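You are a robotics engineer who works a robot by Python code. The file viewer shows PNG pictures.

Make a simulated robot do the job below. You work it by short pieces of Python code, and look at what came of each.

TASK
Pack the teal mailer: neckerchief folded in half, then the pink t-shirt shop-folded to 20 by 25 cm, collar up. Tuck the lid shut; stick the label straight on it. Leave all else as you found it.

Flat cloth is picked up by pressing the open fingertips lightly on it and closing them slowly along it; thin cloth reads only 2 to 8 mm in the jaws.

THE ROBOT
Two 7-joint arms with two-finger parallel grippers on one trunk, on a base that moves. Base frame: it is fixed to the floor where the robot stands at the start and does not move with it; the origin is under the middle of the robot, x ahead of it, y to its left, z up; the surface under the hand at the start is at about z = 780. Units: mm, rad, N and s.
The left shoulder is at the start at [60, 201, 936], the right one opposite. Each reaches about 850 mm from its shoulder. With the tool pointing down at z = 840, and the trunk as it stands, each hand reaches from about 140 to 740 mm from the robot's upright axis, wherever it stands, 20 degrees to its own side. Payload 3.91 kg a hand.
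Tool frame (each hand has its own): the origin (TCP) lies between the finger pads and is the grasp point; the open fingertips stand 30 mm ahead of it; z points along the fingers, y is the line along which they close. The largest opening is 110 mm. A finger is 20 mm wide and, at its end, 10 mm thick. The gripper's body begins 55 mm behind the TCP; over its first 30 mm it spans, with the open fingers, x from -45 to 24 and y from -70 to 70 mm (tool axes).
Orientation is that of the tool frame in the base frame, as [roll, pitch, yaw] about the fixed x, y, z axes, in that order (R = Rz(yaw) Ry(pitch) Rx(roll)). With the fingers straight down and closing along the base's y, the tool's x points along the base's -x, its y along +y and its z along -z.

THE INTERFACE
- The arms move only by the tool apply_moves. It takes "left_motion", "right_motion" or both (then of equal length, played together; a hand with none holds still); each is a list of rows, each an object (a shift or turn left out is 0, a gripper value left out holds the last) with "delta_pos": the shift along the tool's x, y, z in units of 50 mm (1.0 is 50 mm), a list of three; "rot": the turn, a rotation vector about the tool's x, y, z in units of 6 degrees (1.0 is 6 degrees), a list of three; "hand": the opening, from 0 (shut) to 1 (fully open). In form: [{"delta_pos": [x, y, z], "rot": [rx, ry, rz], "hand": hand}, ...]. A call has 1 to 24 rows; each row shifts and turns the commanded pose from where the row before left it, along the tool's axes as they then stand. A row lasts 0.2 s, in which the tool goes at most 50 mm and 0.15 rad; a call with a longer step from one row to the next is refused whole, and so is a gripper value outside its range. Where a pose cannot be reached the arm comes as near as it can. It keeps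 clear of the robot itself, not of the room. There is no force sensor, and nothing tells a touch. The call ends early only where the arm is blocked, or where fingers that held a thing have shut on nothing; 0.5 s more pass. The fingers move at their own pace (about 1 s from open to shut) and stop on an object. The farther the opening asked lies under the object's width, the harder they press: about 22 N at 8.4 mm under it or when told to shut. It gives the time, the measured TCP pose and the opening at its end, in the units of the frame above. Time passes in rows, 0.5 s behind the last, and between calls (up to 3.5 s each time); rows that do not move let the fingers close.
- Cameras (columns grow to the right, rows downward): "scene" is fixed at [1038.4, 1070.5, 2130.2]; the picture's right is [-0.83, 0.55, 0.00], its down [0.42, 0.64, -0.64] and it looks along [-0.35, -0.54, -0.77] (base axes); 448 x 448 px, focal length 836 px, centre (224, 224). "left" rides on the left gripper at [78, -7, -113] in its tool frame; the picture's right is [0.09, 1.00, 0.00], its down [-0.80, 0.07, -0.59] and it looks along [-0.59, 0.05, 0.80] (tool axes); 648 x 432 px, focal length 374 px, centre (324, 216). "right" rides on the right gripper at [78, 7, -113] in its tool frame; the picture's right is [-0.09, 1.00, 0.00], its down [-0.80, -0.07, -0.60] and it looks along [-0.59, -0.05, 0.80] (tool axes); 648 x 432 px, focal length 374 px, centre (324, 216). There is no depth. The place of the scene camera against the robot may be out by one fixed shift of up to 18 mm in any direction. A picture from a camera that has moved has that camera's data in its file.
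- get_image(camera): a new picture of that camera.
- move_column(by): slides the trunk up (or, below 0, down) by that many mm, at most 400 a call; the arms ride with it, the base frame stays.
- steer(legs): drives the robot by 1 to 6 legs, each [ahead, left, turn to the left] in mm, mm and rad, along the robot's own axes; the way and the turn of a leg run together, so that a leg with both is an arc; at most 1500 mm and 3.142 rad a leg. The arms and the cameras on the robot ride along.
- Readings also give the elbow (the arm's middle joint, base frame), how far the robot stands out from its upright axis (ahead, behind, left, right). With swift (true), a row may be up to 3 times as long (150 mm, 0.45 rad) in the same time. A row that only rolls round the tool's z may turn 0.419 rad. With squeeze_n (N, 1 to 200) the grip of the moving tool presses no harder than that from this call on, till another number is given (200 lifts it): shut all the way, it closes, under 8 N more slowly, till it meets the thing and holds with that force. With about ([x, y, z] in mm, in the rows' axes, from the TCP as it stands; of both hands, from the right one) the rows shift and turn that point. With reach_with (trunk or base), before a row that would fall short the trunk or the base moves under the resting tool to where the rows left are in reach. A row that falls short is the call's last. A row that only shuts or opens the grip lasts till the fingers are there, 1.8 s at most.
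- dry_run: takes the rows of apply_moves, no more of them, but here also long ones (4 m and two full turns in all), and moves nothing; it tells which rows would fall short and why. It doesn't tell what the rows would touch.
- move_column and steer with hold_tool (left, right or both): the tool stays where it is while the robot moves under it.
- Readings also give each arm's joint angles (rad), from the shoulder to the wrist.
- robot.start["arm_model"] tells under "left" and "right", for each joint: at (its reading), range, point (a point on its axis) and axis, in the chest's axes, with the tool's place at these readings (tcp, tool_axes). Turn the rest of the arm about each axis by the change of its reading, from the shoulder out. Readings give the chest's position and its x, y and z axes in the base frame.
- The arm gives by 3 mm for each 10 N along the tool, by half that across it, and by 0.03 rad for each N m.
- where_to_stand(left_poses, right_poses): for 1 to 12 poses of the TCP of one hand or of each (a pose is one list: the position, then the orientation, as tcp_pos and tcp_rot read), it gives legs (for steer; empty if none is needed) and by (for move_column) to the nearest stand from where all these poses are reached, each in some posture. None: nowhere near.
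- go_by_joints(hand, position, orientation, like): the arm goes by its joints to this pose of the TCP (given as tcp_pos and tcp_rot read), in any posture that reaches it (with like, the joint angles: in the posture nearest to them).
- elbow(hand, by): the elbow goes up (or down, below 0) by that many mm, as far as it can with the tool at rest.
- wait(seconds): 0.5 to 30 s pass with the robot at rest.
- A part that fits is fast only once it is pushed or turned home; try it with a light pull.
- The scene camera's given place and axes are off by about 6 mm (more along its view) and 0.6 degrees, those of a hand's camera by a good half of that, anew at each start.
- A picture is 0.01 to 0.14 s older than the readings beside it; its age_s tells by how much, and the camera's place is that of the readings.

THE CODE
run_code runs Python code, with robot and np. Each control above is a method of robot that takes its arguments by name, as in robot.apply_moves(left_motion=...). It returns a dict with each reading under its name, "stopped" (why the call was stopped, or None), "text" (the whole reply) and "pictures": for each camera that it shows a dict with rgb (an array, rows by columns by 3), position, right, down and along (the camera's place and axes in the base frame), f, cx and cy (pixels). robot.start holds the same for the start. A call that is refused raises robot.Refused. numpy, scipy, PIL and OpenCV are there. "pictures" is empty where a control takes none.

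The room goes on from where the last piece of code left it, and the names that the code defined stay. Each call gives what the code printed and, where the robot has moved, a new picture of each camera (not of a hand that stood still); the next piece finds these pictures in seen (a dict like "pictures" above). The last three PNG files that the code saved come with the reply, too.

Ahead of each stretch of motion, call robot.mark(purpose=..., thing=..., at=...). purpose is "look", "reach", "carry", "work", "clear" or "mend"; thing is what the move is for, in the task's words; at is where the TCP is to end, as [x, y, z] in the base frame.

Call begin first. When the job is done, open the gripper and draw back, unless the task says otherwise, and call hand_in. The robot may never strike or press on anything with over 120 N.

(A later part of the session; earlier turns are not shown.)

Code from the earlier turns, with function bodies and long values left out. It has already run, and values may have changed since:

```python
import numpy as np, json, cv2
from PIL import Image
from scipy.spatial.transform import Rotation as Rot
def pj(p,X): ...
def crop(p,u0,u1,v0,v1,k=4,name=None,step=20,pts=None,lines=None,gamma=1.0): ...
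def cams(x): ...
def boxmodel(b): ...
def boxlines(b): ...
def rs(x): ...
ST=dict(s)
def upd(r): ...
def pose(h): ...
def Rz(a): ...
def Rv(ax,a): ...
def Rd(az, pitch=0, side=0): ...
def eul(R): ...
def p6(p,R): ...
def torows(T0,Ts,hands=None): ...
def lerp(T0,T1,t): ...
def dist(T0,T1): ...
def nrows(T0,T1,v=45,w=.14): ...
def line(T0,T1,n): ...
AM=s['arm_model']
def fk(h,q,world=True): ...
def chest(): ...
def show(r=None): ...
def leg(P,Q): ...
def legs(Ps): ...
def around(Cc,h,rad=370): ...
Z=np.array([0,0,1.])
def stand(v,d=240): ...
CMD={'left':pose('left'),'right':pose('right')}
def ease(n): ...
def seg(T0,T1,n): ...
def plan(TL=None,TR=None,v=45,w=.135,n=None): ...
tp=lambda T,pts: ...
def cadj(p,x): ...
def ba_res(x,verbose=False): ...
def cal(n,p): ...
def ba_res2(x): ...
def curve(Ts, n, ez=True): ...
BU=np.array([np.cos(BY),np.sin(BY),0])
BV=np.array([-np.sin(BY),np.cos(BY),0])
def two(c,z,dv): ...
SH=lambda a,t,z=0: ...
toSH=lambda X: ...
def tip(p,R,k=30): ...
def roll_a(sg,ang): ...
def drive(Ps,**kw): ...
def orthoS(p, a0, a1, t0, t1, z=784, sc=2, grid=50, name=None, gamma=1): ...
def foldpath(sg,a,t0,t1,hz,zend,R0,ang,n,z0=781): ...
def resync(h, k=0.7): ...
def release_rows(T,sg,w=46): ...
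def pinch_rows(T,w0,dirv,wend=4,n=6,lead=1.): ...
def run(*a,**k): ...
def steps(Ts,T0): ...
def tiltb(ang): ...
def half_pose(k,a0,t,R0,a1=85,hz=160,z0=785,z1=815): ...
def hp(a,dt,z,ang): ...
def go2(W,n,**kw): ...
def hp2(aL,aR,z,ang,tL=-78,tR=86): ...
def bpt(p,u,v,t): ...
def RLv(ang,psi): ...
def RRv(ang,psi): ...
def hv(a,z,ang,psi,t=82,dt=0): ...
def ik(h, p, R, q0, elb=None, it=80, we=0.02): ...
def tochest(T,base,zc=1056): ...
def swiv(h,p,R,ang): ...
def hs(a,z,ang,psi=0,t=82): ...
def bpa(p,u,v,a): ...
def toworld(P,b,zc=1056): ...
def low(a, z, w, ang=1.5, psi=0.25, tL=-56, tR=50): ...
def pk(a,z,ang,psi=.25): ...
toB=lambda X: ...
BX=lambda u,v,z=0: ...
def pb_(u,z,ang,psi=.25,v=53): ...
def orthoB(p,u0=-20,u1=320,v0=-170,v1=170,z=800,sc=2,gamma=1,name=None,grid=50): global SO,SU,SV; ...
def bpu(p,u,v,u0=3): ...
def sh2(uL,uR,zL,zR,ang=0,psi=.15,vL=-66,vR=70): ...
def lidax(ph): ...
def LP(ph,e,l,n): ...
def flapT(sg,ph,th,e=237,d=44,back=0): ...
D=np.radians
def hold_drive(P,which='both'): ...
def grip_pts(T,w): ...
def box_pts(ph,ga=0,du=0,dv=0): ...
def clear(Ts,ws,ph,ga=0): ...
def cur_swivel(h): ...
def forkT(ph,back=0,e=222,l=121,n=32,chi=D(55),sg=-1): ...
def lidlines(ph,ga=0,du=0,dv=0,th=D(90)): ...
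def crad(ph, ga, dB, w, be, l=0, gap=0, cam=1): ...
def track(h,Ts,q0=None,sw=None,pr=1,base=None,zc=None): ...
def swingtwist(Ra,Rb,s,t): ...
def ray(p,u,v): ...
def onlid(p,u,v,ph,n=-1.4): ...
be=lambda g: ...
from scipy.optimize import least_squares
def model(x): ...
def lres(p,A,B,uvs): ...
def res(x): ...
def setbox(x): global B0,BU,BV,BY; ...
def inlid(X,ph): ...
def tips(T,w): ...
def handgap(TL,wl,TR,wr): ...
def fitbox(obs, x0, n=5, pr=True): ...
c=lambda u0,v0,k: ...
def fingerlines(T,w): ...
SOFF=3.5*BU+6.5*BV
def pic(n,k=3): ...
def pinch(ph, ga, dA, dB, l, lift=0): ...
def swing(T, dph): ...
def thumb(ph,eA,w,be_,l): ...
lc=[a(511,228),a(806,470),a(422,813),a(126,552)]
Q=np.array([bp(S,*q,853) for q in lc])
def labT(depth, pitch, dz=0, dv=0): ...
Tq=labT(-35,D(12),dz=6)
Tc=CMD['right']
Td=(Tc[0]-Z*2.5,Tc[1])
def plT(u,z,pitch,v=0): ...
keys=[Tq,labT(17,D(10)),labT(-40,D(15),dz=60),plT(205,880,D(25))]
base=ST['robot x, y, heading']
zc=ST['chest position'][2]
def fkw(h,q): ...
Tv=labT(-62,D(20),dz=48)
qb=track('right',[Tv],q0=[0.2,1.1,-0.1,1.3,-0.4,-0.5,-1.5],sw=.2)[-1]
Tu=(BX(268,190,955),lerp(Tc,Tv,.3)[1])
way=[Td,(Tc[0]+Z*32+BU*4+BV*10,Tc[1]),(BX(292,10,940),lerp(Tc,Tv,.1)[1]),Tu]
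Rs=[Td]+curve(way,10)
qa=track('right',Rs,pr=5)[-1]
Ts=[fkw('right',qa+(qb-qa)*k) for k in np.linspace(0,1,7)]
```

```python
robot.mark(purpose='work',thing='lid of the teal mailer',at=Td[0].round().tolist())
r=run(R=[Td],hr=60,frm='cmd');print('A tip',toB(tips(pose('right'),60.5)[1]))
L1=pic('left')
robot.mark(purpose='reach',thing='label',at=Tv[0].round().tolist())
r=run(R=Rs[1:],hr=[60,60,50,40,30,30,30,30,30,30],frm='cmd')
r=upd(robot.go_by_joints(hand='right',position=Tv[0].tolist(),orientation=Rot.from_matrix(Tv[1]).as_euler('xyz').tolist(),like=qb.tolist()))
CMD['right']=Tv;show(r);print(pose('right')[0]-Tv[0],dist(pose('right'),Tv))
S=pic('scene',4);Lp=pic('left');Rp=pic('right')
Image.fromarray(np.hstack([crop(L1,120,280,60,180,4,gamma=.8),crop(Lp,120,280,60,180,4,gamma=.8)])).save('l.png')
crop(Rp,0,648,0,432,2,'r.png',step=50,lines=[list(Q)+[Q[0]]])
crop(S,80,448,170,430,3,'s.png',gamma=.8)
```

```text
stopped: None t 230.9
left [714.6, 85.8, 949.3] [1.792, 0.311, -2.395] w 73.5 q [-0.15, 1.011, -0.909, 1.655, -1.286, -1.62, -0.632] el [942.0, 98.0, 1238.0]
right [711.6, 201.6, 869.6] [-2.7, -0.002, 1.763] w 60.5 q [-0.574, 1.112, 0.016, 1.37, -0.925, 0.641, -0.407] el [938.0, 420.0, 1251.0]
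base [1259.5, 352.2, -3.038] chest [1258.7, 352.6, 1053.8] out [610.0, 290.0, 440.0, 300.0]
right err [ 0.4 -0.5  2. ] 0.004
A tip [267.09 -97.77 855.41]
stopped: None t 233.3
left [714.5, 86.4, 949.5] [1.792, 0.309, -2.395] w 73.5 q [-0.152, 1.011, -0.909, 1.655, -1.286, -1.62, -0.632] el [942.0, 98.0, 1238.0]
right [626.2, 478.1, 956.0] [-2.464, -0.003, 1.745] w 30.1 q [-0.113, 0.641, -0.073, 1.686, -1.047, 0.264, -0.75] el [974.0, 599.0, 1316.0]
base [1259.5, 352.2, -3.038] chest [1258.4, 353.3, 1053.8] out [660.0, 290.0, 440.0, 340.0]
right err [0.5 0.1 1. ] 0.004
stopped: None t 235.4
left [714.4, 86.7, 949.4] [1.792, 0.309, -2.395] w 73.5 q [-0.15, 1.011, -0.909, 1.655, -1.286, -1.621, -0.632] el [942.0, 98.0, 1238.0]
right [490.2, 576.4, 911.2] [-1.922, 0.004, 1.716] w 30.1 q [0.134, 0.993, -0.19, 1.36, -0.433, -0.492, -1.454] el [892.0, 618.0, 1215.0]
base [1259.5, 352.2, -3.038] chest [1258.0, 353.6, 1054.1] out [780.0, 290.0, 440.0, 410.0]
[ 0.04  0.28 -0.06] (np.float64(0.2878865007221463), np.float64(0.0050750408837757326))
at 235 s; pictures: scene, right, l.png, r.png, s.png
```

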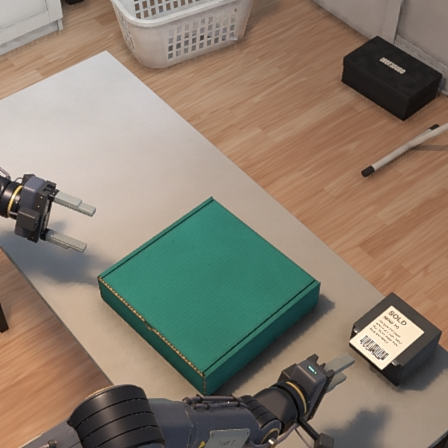

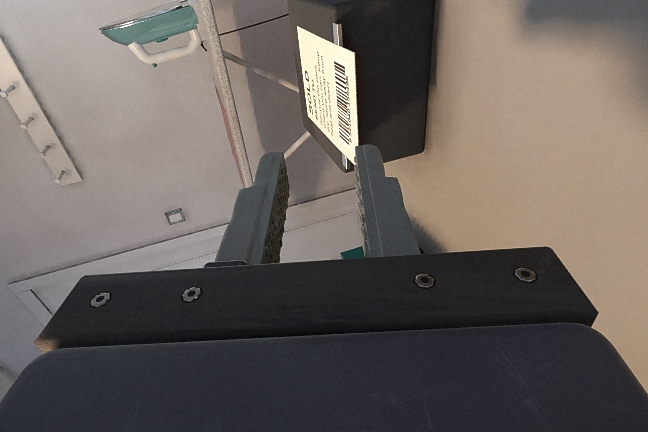

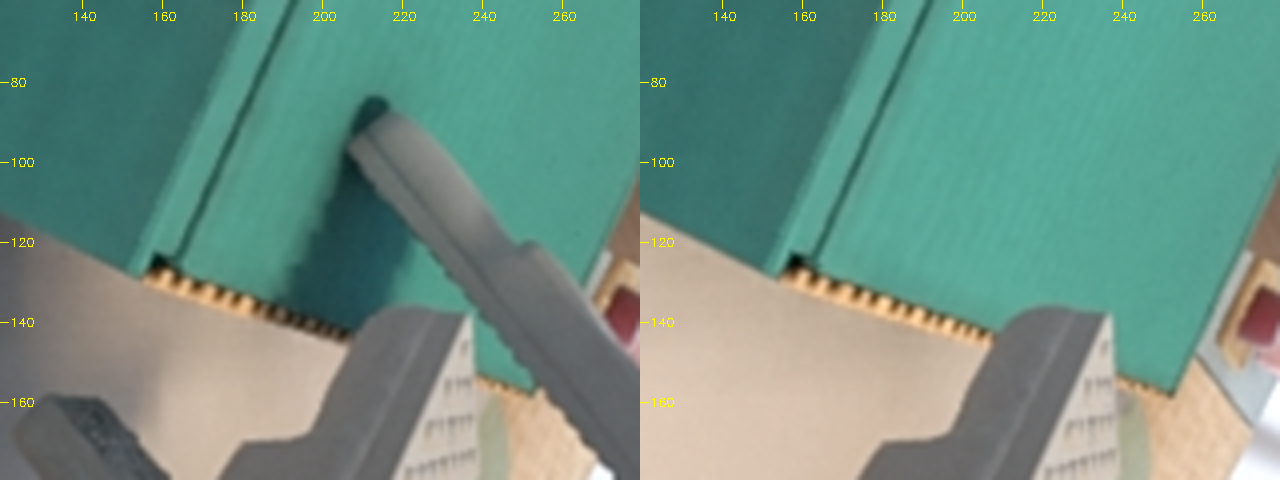

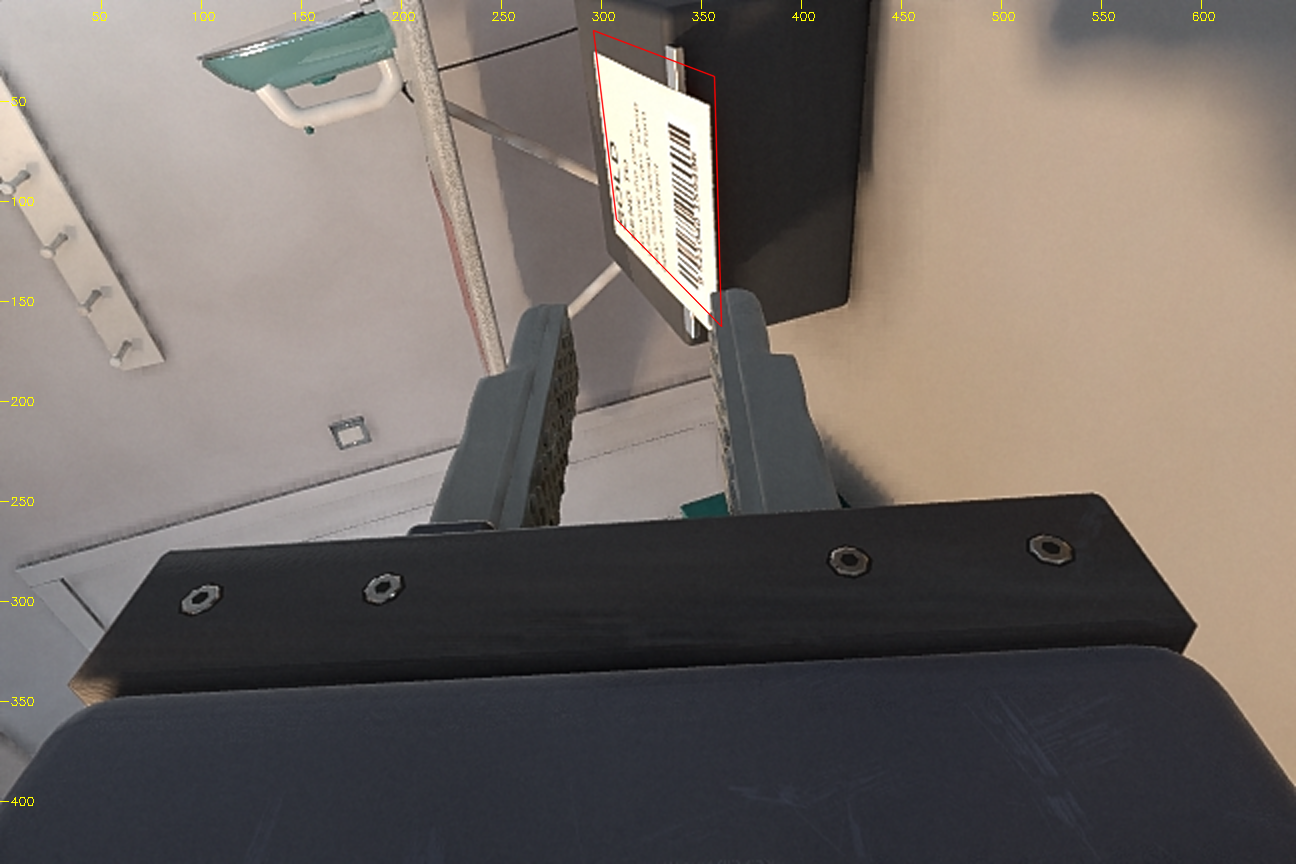

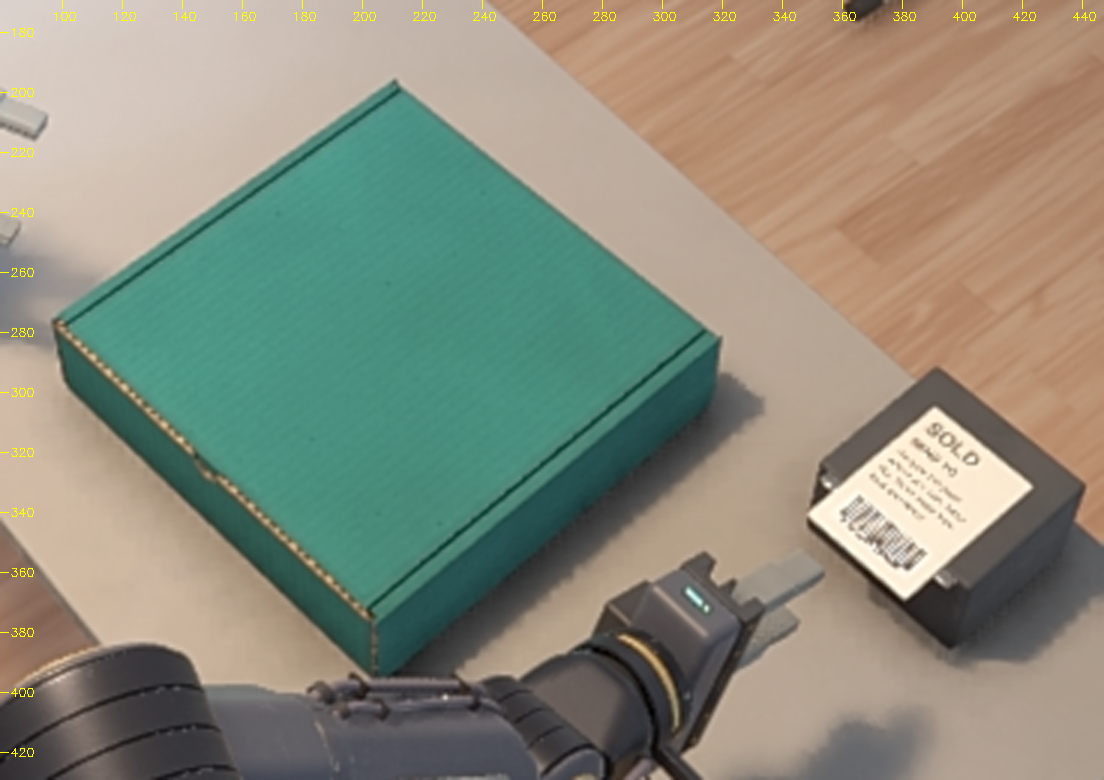

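```python
Rp=pic('right',5)
crop(Rp,270,450,0,190,6,'r.png',step=10,gamma=.7)
crop(S,310,400,330,400,10,'s.png',step=10,gamma=.7,lines=fingerlines(pose('right'),30.1))
```

```text
at 235 s; pictures: r.png, s.png
```

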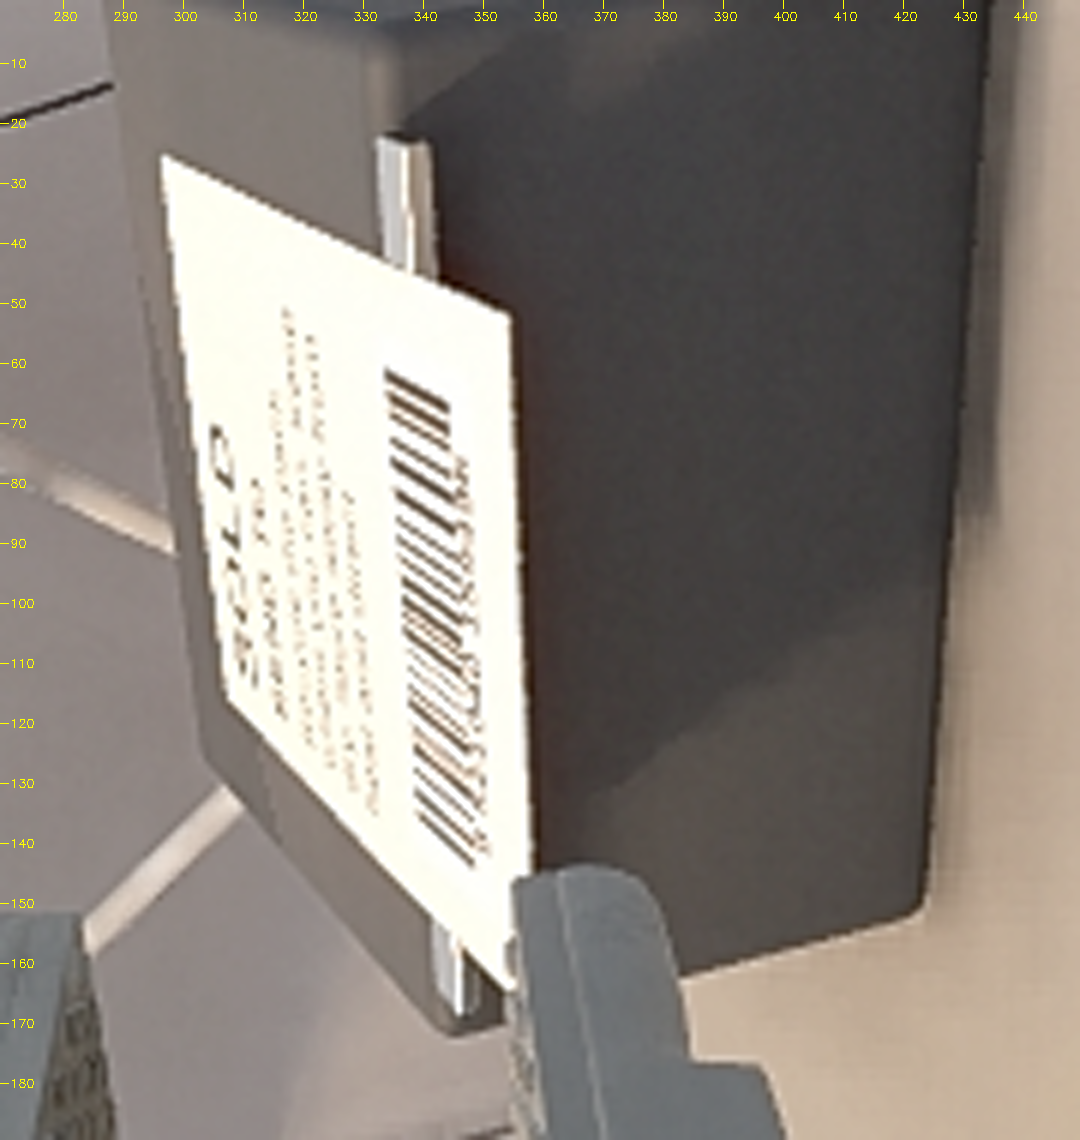

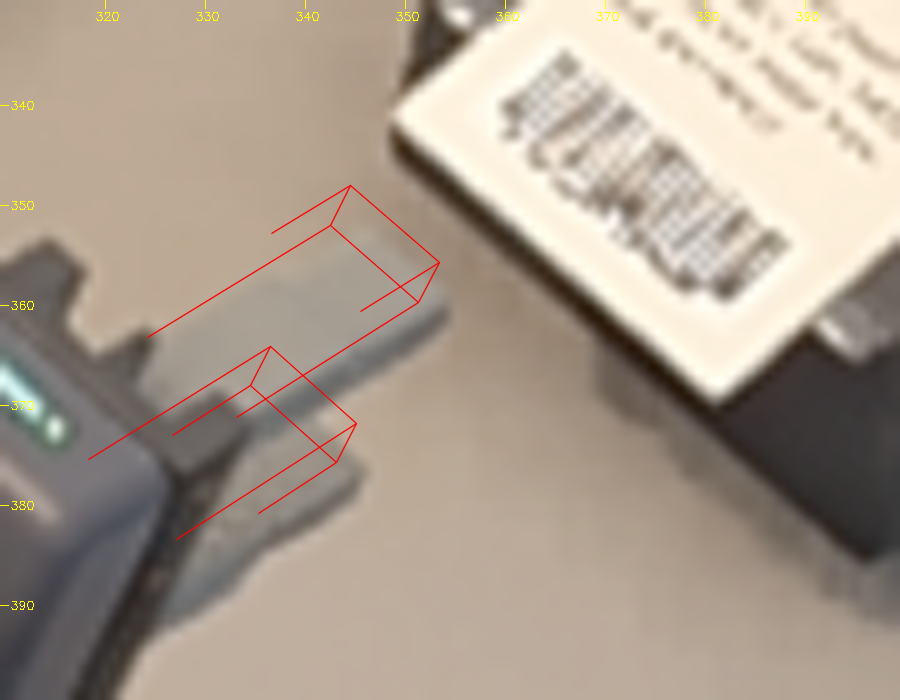

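```python
S0=dict(S);S0['position']=np.array(S['position'])-SOFF
a=c(270,0,6)
def lres2(x):
    px,py,pz,yw,W,Ln,sx,sy,ov=x;d=Rz(yw)[:,0];v=Rz(yw)[:,1];N_=np.array([px,py,pz])
    C=[N_-d*Ln-v*W/2,N_-d*Ln+v*W/2,N_+v*W/2,N_-v*W/2];o=[]
    for X,q in zip(C,lc): o+=list(np.array(pj(S0,X))+[sx,sy]-q)
    for X,q in zip(C[:3],[a(229,702),a(161,153),a(511,315)]): o+=list(np.array(pj(Rp,X))-q)
    o+=lres(Rp,C[2],C[3],[a(532,870)])+lres(Rp,C[0],C[3],[a(510,988)])
    F=N_-d*ov;F[2]=780
    o+=lres(Rp,F-v*50,F+v*50,[a(991,10),a(926,880)])
    o+=[sx-.3,sy-.5,(ov-33.5)*.7]
    return np.array(o)
f=least_squares(lres2,[400,557,853,.14,78,116,0,0,33.5]);print(f.x.round(3),f.fun.round(1))
LN=f.x[:3].copy();LY=f.x[3];LD=Rz(LY)[:,0];LV=Rz(LY)[:,1]
Q=np.array([LN-LD*116-LV*39,LN-LD*116+LV*39,LN+LV*39,LN-LV*39])
```

```text
[399.58 555.49 853.02   0.14  77.27 116.32   0.63   0.26  33.  ] [-0.1  0.2 -0.1 -0.2 -0.1 -0.2  0.   0.5 -0.1 -0.3  0.2  0.   0.1 -0.2 -0.2  0.6 -0.2 -0.1  0.3 -0.2 -0.4]
at 235 s; pictures: none, as the robot has not moved
```

```python
PG=D(7)
Tg=labT(16,PG,dz=-.6)
way=[CMD['right'],labT(-30,D(11),dz=9),labT(-6,PG,dz=1),Tg]
Rs=curve(way,9);print(steps(Rs,CMD['right']),grip_pts(Tg,24)[1][:,2].min())
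if run(R=Rs,dry=True):
    robot.mark(purpose='reach',thing='label',at=Tg[0].round().tolist())
    r=run(R=Rs,hr=[30,30,28,24,22,22,22,22,22],frm='cmd')
    Rp=pic('right');crop(Rp,200,460,0,270,4,'r.png',step=20,gamma=.8,lines=[list(Q)+[Q[0]]])
```

```text
[(7, 0.02), (14, 0.04), (13, 0.04), (12, 0.04), (12, 0.04), (13, 0.03), (13, 0.03), (13, 0.0), (7, 0.0)] 800.2453752694606
every row is in reach
stopped: None t 237.6
left [714.4, 86.6, 949.4] [1.792, 0.309, -2.395] w 73.5 q [-0.152, 1.009, -0.909, 1.656, -1.286, -1.621, -0.634] el [942.0, 98.0, 1238.0]
right [412.8, 557.3, 855.5] [-1.695, 0.0, 1.719] w 22.0 q [0.187, 1.386, -0.18, 0.859, -0.424, -0.621, -1.422] el [848.0, 595.0, 1092.0]
base [1259.5, 352.2, -3.038] chest [1257.8, 353.5, 1054.1] out [860.0, 290.0, 440.0, 400.0]
right err [-0.4 -0.2 -0.6] 0.004
at 238 s; pictures: scene, right, r.png
```

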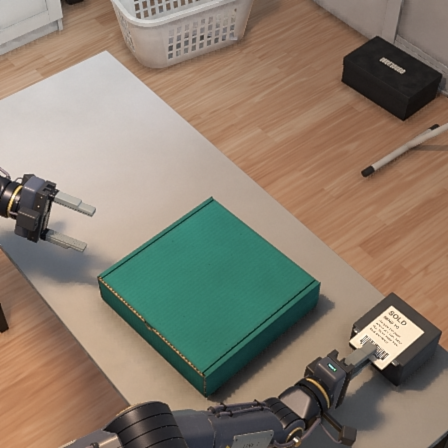

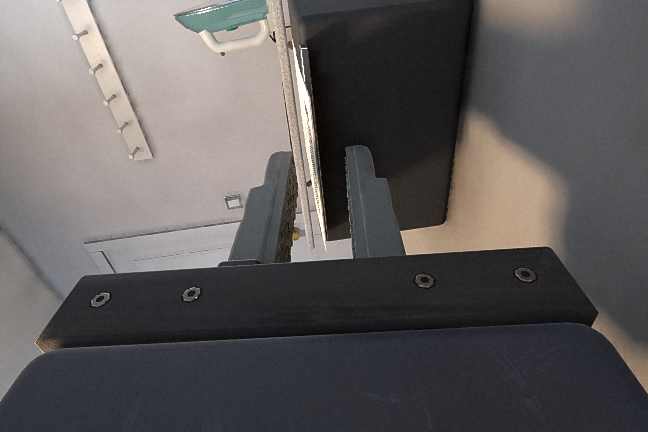

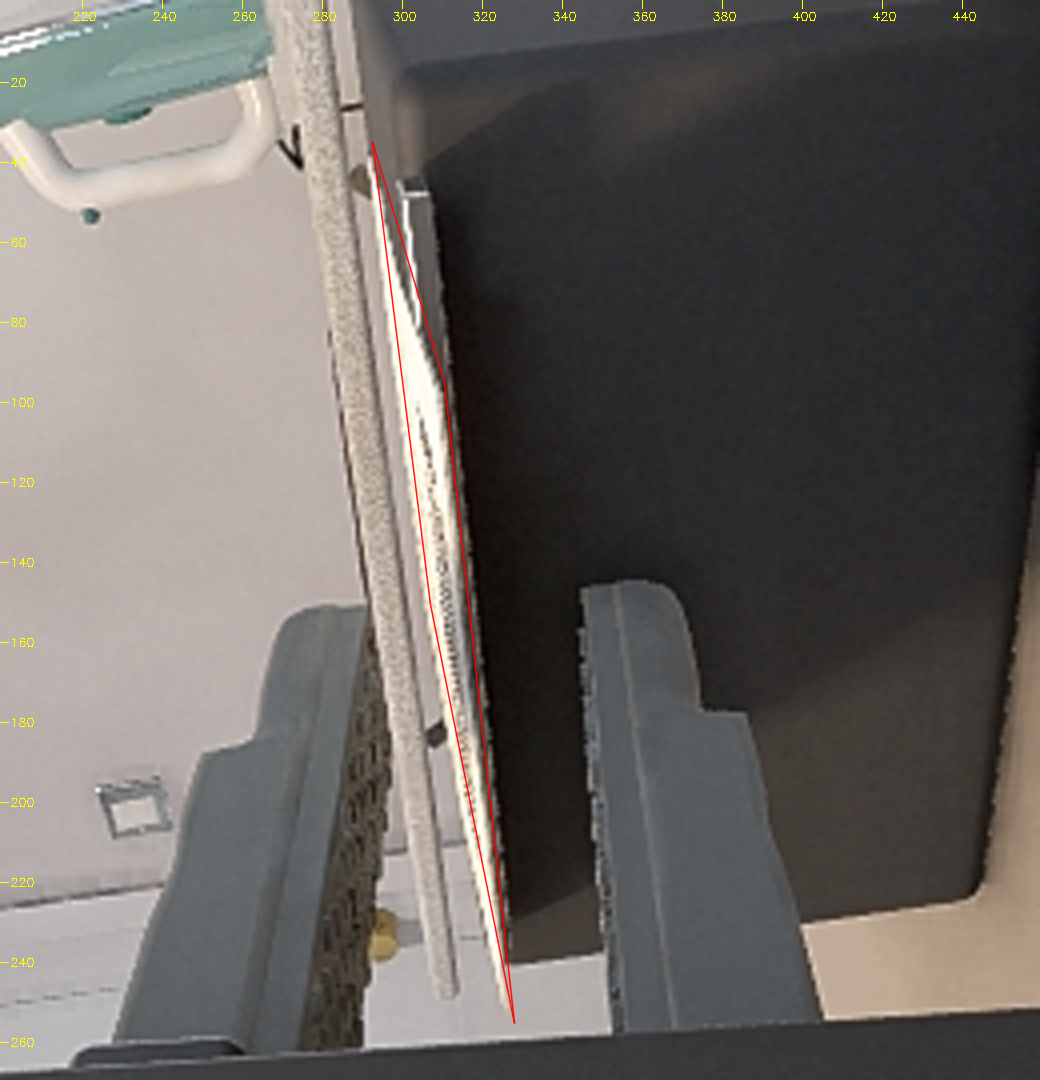

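```python
Tg2=labT(16,PG,dz=.2)
r=run(R=[Tg2],hr=0,frm='cmd',squeeze_n=20,quiet=True)
r=run(R=[Tg2],hr=0,frm='cmd');R1=pic('right')
Rs=[labT(16-b_,PG+D(p),dz=z) for b_,z,p in[(.5,2,.5),(2,7,2),(4,14,4),(6,20,5)]]
robot.mark(purpose='carry',thing='label',at=Rs[-1][0].round().tolist())
if ST['right_width']<5:
    r=run(R=Rs,hr=0,frm='cmd')
Rp=pic('right');S=pic('scene',4)
Image.fromarray(np.hstack([crop(R1,240,420,0,270,3,gamma=.8),crop(Rp,240,420,0,270,3,gamma=.8)])).save('r.png')
crop(S,310,448,280,410,7,'s.png',step=10,gamma=.8)
```

```text
stopped: None t 238.7
left [714.6, 86.5, 949.4] [1.792, 0.309, -2.395] w 73.5 q [-0.15, 1.011, -0.909, 1.655, -1.286, -1.62, -0.632] el [942.0, 98.0, 1238.0]
right [412.7, 557.0, 860.5] [-1.683, 0.0, 1.719] w 0.2 q [0.187, 1.382, -0.178, 0.859, -0.421, -0.63, -1.424] el [849.0, 595.0, 1093.0]
base [1259.5, 352.2, -3.038] chest [1258.5, 353.4, 1054.2] out [860.0, 290.0, 440.0, 400.0]
right err [-0.5 -0.5  3.6] 0.01
stopped: None t 240.2
left [714.4, 86.6, 949.5] [1.792, 0.309, -2.395] w 73.5 q [-0.152, 1.009, -0.909, 1.656, -1.286, -1.621, -0.634] el [942.0, 98.0, 1238.0]
right [418.6, 557.7, 879.3] [-1.777, -0.002, 1.717] w 0.2 q [0.154, 1.279, -0.188, 0.953, -0.433, -0.524, -1.407] el [855.0, 595.0, 1129.0]
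base [1259.5, 352.2, -3.038] chest [1257.9, 353.5, 1054.1] out [850.0, 290.0, 440.0, 400.0]
right err [-0.1 -0.6  0. ] 0.004
at 240 s; pictures: scene, right, r.png, s.png
```

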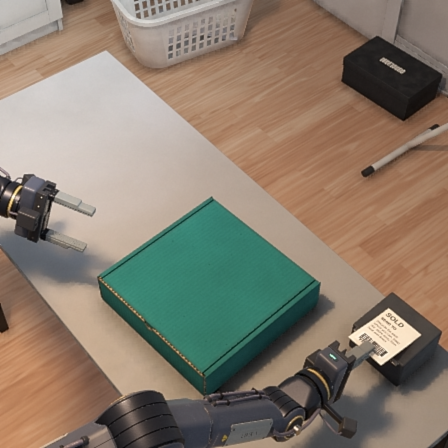

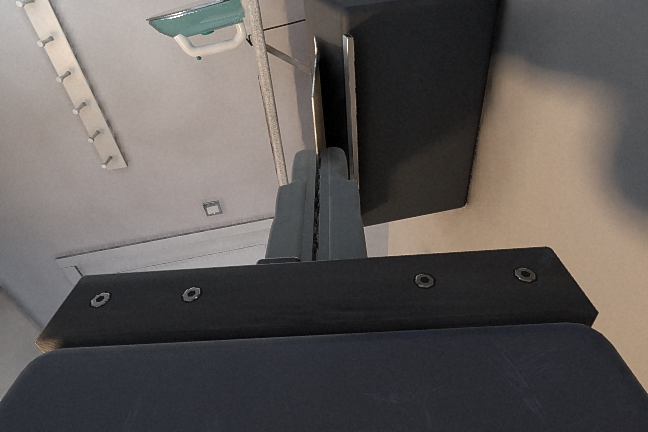

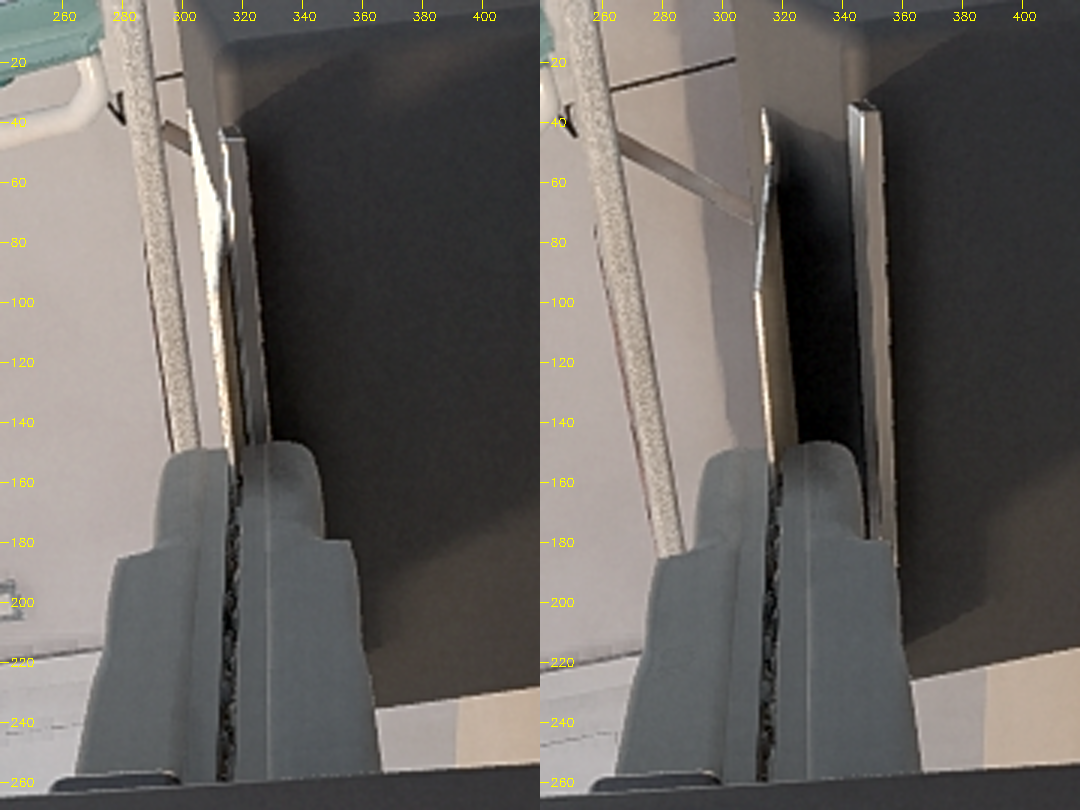

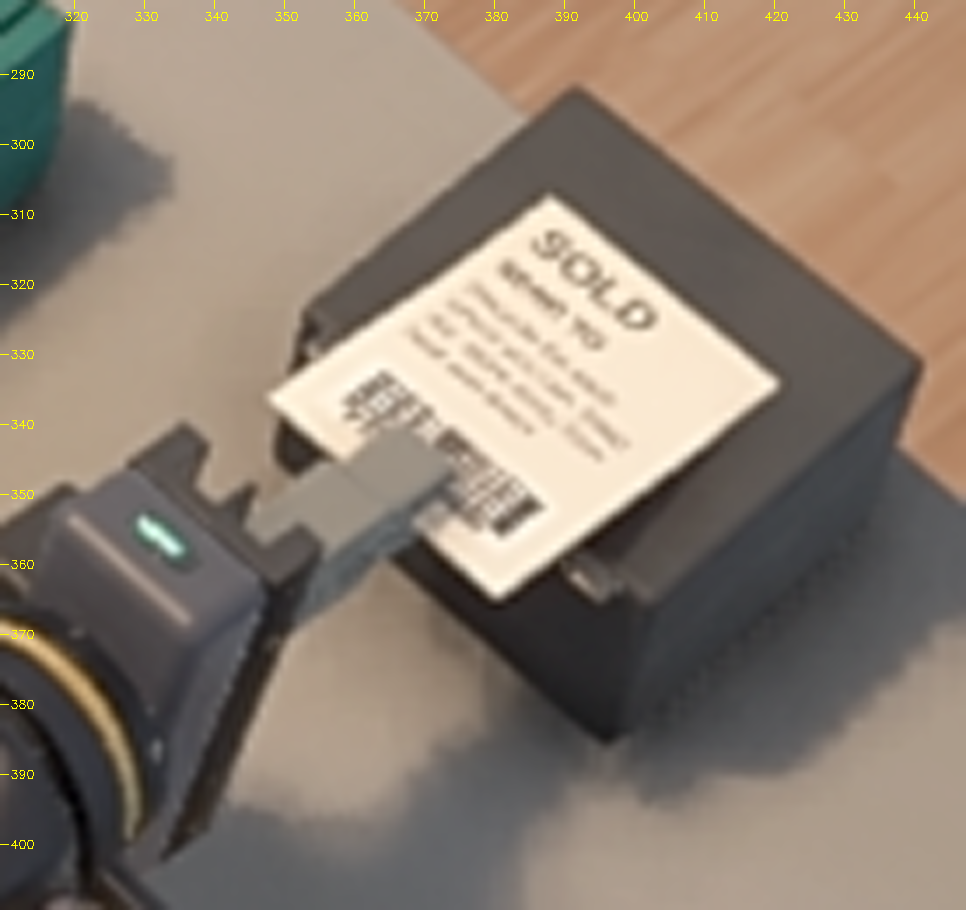

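```python
def prT(u,v,z,tilt,az=0,cam='far',side=0):
    # left presser: tool down, wrist leaning `tilt` toward the robot; camera on the far side / left side
    x={'far':-BU,'left':-BV,'near':BU}[cam];zz=-Z
    R=np.array([x,np.cross(zz,x),zz]).T
    R=Rv(BU,side)@Rv(BV,tilt)@R
    return tip(BX(u,v,z),R)
print(prT(119,0,856,D(25))[1].round(2))
TL=CMD['left']
for cam in('far','left','near'):
  for tl in(15,28):
    T=prT(119,0,856,D(tl),cam=cam);H=prT(119,-20,920,D(tl),cam=cam)
    print(cam,tl,dist(TL,H),handgap(T,36,plT(200,871,D(30)),8))
    q=track('left',curve([TL,H],12)+[T,prT(200,0,856,D(tl),cam=cam)],pr=0)
    for k in(6,11,12,13): print('   ',q[k].round(2))
print(AM['left']['range'])
```

```text
[[-0.89 -0.16 -0.42]
 [-0.15  0.99 -0.07]
 [ 0.42 -0.   -0.91]]
far 15 (np.float64(251.742518578521), np.float64(1.5488041217441129)) 34
    [-0.54  1.25 -1.21  1.11 -1.71 -1.22 -0.26]
    [-0.44  1.52 -1.46  0.29 -2.09 -1.37  0.2 ]
    [-0.44  1.62 -1.44  0.29 -2.09 -1.27  0.24]
    [-0.75  1.57 -1.39  0.87 -2.04 -1.14  0.01]
far 28 (np.float64(247.69034811355314), np.float64(1.5717879617014028)) 11
    [-0.62  1.22 -1.21  1.28 -1.59 -1.06 -0.43]
    [-0.64  1.54 -1.51  0.66 -2.01 -1.06  0.05]
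    [-0.62  1.65 -1.49  0.63 -1.99 -0.98  0.1 ]
    [-0.92  1.6  -1.4   1.16 -1.89 -0.85 -0.14]
left 15 (np.float64(251.742518578521), np.float64(1.3470279992917347)) 21
    [-0.65  1.18 -1.14  1.34 -1.63 -0.87  0.52]
    [-0.43  1.52 -1.44  0.28 -2.12 -1.38  1.78]
    [-0.43  1.62 -1.43  0.28 -2.11 -1.28  1.82]
    [-0.75  1.56 -1.38  0.87 -2.06 -1.14  1.58]
left 28 (np.float64(247.69034811355314), np.float64(1.216987227889964)) 2
    [-0.67  1.12 -1.06  1.47 -1.42 -0.73  0.24]
    [-0.63  1.52 -1.44  0.66 -2.09 -1.04  1.63]
    [-0.61  1.62 -1.42  0.63 -2.07 -0.95  1.68]
    [-0.91  1.55 -1.33  1.16 -1.98 -0.8   1.45]
near 15 (np.float64(251.742518578521), np.float64(2.3391149951751897)) 2
    [-0.45  0.89 -0.47  1.51 -1.71 -0.11  1.15]
    [-0.18  1.56 -1.35 -0.26 -2.23 -1.54  3.58]
    [-0.18  1.66 -1.37 -0.26 -2.23 -1.44  3.62]
    [ 0.07  1.73 -1.39 -0.87 -2.25 -1.66  3.91]
near 28 (np.float64(247.69034811355314), np.float64(2.1999456534719988)) 1
    [-0.56  0.96 -0.68  1.61 -0.75 -0.36  0.32]
    [-0.34  1.24 -0.05  0.66 -0.55  0.93  0.57]
    [-0.34  1.37 -0.07  0.63 -0.56  0.85  0.62]
    [-0.47  1.14 -0.18  1.16 -0.63  0.61  0.87]
[[-2.25147, 2.25147], [-1.46608, 2.05949], [-2.56563, 2.56563], [0.03491, 2.6529], [-2.86234, 2.86234], [-2.00713, 2.00713], [-3.00197, 3.00197]]
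at 240 s; pictures: none, as the robot has not moved
```

```python
for pit,ut in((22,210),(26,206),(30,201)):
    TR=plT(ut,870,D(pit));print('pitch',pit,'clear box',clear([TR],[8],0,D(90)),track('right',[plT(205,920,D(20),v=150),TR],pr=0)[-1].round(2))
    for tl in(18,22,25):
        T=prT(ut-100+17,0,856,D(tl));q=track('left',curve([TL,T],12),pr=0)[-1]
        print('   tilt',tl,'gap',handgap(T,36,TR,8),'J4',q[3].round(2))
```

```text
pitch 22 clear box [(1, 9, 843)] [-0.55  1.17 -0.25  1.65  0.55 -0.79 -1.92]
   tilt 18 gap 35 J4 0.22
   tilt 22 gap 28 J4 0.48
   tilt 25 gap 24 J4 0.6
pitch 26 clear box [(1, 9, 850)] [-0.58  1.15 -0.29  1.62  0.61 -0.66 -1.95]
   tilt 18 gap 33 J4 0.07
   tilt 22 gap 26 J4 0.43
   tilt 25 gap 22 J4 0.56
pitch 30 clear box [(1, 9, 857)] [-0.61  1.15 -0.34  1.58  0.69 -0.53 -2.  ]
   tilt 18 gap 31 J4 -0.18
   tilt 22 gap 25 J4 0.36
   tilt 25 gap 20 J4 0.51
at 240 s; pictures: none, as the robot has not moved
```

```python
def prA(u,v,z,tilt,az):
    # fingertips down, wrist leaning `tilt` toward the robot's left-front (az from BU toward -BV); z is the height of the lowest tip edge
    Q_=Rv(Z,-az);R=Q_@prT(0,0,0,tilt)[1]
    return tip(BX(u,v,z+10*np.sin(tilt)),R)
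TR=plT(206,870,D(26))
for az in(15,25,35,45):
  for tl in(26,31):
    T=prA(127,0,856,D(tl),D(az));q=track('left',curve([TL,T],12),pr=0)[-1]
    print(az,tl,'gap',handgap(T,30,TR,8),q.round(2),[toB(X).round().tolist() for X in tips(T,40)],grip_pts(T,30)[0][:,2].min().round(1))
```

```text
15 26 gap 15 [-0.61  1.6  -1.42  0.7  -1.89 -1.   -0.28] [[132.0, 19.0, 860.0], [122.0, -19.0, 860.0]] 856.0
15 31 gap 8 [-0.68  1.59 -1.4   0.84 -1.81 -0.87 -0.4 ] [[132.0, 19.0, 861.0], [122.0, -19.0, 861.0]] 856.0
25 26 gap 9 [-0.58  1.57 -1.38  0.69 -1.85 -1.02 -0.51] [[135.0, 18.0, 860.0], [119.0, -18.0, 860.0]] 856.0
25 31 gap 5 [-0.64  1.56 -1.36  0.84 -1.75 -0.9  -0.64] [[135.0, 18.0, 861.0], [119.0, -18.0, 861.0]] 856.0
35 26 gap 9 [-0.53  1.55 -1.35  0.66 -1.81 -1.06 -0.71] [[138.0, 16.0, 860.0], [116.0, -16.0, 860.0]] 856.0
35 31 gap 4 [-0.58  1.54 -1.32  0.81 -1.71 -0.96 -0.85] [[138.0, 16.0, 861.0], [116.0, -16.0, 861.0]] 856.0
45 26 gap 11 [-0.47  1.55 -1.32  0.58 -1.8  -1.12 -0.88] [[141.0, 14.0, 860.0], [113.0, -14.0, 860.0]] 856.0
45 31 gap 5 [-0.52  1.52 -1.29  0.73 -1.7  -1.04 -1.02] [[141.0, 14.0, 861.0], [113.0, -14.0, 861.0]] 856.0
at 240 s; pictures: none, as the robot has not moved
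```

```python
PP_=D(24)
Hr=plT(200,926,PP_)
Hl=prA(122,-28,922,D(25),0)
Tc=CMD['right']
way=[Tc,labT(-4,D(14),dz=48,dv=-8),plT(105,926,D(17),v=215),plT(175,930,D(22),v=85),Hr]
Rs=curve(way,16)
wayL=[TL,(TL[0]+Z*30-BU*35,lerp(TL,Hl,.25)[1]),(BX(200,-115,975),lerp(TL,Hl,.75)[1]),Hl]
Ls=curve(wayL,16)
hl=list(np.linspace(73,32,8))+[32]*8
print(steps(Rs,Tc));print(steps(Ls,TL))
print('R',clear(Rs,[2]*16,0,D(90)));print('L',clear(Ls,hl,0,D(90)));print([handgap(a_,w,b_,2) for a_,b_,w in zip(Ls,Rs,hl)])
print('label tip',[toB(T[0]+T[1][:,2]*130).round().tolist() for T in Rs[::3]])
run(L=Ls+[prA(125,0,880,D(25),0),prA(125,0,854,D(25),0)],R=Rs+[plT(208,870,PP_)]*2,dry=True)
```

```text
[(14, 0.01), (22, 0.02), (21, 0.01), (26, 0.01), (27, 0.01), (25, 0.01), (24, 0.01), (24, 0.01), (25, 0.01), (24, 0.01), (24, 0.01), (24, 0.01), (24, 0.01), (24, 0.01), (24, 0.01), (12, 0.0)]
[(7, 0.05), (14, 0.1), (13, 0.1), (10, 0.1), (9, 0.1), (10, 0.1), (12, 0.1), (15, 0.1), (17, 0.1), (18, 0.1), (19, 0.1), (20, 0.1), (25, 0.1), (30, 0.1), (33, 0.1), (17, 0.05)]
R [(144, 106, 842), (139, 100, 862), (128, 87, 872), (111, 69, 881), (93, 51, 887), (78, 39, 891), (68, 38, 894), (62, 40, 896), (62, 42, 898), (63, 44, 900), (63, 46, 902), (63, 47, 903), (62, 47, 903), (61, 47, 903), (60, 47, 903), (59, 47, 903)]
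L [(63, 132, 903), (75, 140, 921), (85, 147, 936), (91, 151, 948), (93, 151, 956), (92, 150, 961), (89, 147, 964), (86, 143, 969), (82, 139, 973), (80, 135, 977), (79, 133, 981), (79, 133, 985), (77, 132, 987), (73, 130, 987), (68, 128, 985), (65, 127, 984)]
[430, 420, 403, 379, 352, 323, 293, 261, 224, 181, 137, 94, 47, 11, 25, 34]
label tip [[-45.0, 304.0, 863.0], [-11.0, 258.0, 892.0], [24.0, 189.0, 897.0], [62.0, 126.0, 895.0], [92.0, 59.0, 891.0], [109.0, -0.0, 885.0]]
every row is in reach
at 240 s; pictures: scene
```

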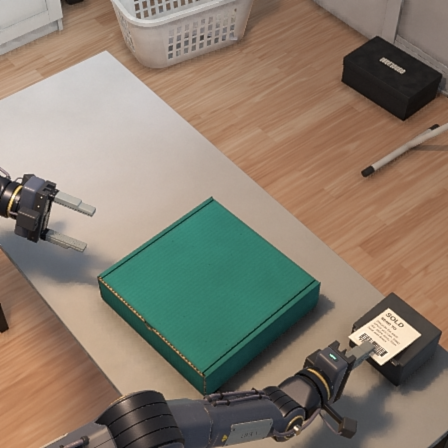

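```python
Hl=prA(124,-88,905,D(25),0)
wayL=[TL,(TL[0]+Z*22-BU*40,lerp(TL,Hl,.28)[1]),(BX(175,-150,960),lerp(TL,Hl,.75)[1]),Hl]
Ls=curve(wayL,16)
print(steps(Ls,TL));print('L',clear(Ls,hl,0,D(90)));g=[handgap(a_,w,b_,2) for a_,b_,w in zip(Ls,Rs,hl)];print(g)
if min(g)>35 and run(L=Ls,R=Rs,dry=True):
    robot.mark(purpose='carry',thing='label',at=Hr[0].round().tolist())
    r=run(L=Ls,R=Rs,hl=hl,hr=0,frm='cmd')
    S=pic('scene',6);Lp=pic('left');Rp=pic('right')
    crop(S,80,340,180,420,4,'s.png',gamma=.8)
    crop(Lp,0,648,0,432,2,'l.png',step=50,gamma=.8,lines=lidlines(0,D(90))[:1])
    crop(Rp,0,648,0,432,2,'r.png',step=50,gamma=.8,lines=lidlines(0,D(90))[:1])
```

```text
[(6, 0.05), (12, 0.1), (11, 0.1), (11, 0.1), (10, 0.1), (11, 0.1), (13, 0.1), (14, 0.1), (15, 0.1), (16, 0.1), (16, 0.1), (16, 0.1), (18, 0.1), (21, 0.1), (22, 0.1), (12, 0.05)]
L [(62, 132, 902), (72, 138, 915), (79, 143, 928), (85, 146, 940), (87, 147, 948), (88, 147, 952), (86, 146, 956), (83, 145, 959), (78, 141, 962), (73, 137, 965), (69, 133, 967), (66, 129, 970), (61, 124, 971), (56, 118, 970), (51, 113, 968), (48, 110, 967)]
[430, 421, 404, 380, 354, 328, 302, 274, 244, 206, 168, 130, 92, 54, 23, 23]
at 240 s; pictures: none, as the robot has not moved
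```

```python
Hl=prA(122,-110,903,D(25),0)
wayL=[TL,(TL[0]+Z*20-BU*42,lerp(TL,Hl,.28)[1]),(BX(172,-160,956),lerp(TL,Hl,.75)[1]),Hl]
Ls=curve(wayL,16)
print('L',clear(Ls,hl,0,D(90))[-3:]);g=[handgap(a_,w,b_,2) for a_,b_,w in zip(Ls,Rs,hl)];print(g)
if min(g)>26 and run(L=Ls,R=Rs,dry=True):
    robot.mark(purpose='carry',thing='label',at=Hr[0].round().tolist())
    r=run(L=Ls,R=Rs,hl=hl,hr=0,frm='cmd')
    S=pic('scene',6);Lp=pic('left');Rp=pic('right')
    crop(S,80,340,180,420,4,'s.png',gamma=.8)
    crop(Lp,0,648,0,432,2,'l.png',step=50,gamma=.8,lines=lidlines(0,D(90))[:1])
    crop(Rp,0,648,0,432,2,'r.png',step=50,gamma=.8,lines=lidlines(0,D(90))[:1])
```

```text
L [(54, 117, 967), (49, 111, 966), (46, 108, 965)]
[430, 420, 404, 380, 354, 328, 303, 277, 249, 213, 177, 141, 106, 70, 34, 30]
every row is in reach
stopped: None t 245.1
left [543.5, 160.5, 934.4] [3.138, -0.433, -2.976] w 33.2 q [-0.552, 1.367, -1.225, 0.834, -2.241, -0.958, -0.134] el [927.0, 258.0, 1178.0]
right [617.3, 284.3, 938.1] [-1.988, -0.002, 1.735] w 0.2 q [-0.737, 1.08, -0.466, 1.641, 0.642, -0.553, -1.88] el [975.0, 393.0, 1273.0]
base [1259.5, 352.2, -3.038] chest [1258.0, 353.3, 1054.4] out [770.0, 290.0, 300.0, 300.0]
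left err [-0.1  0.4 -0. ] 0.005
right err [ 0.4  0.4 -0.1] 0.003
at 245 s; pictures: scene, right, left, s.png, l.png, r.png
```

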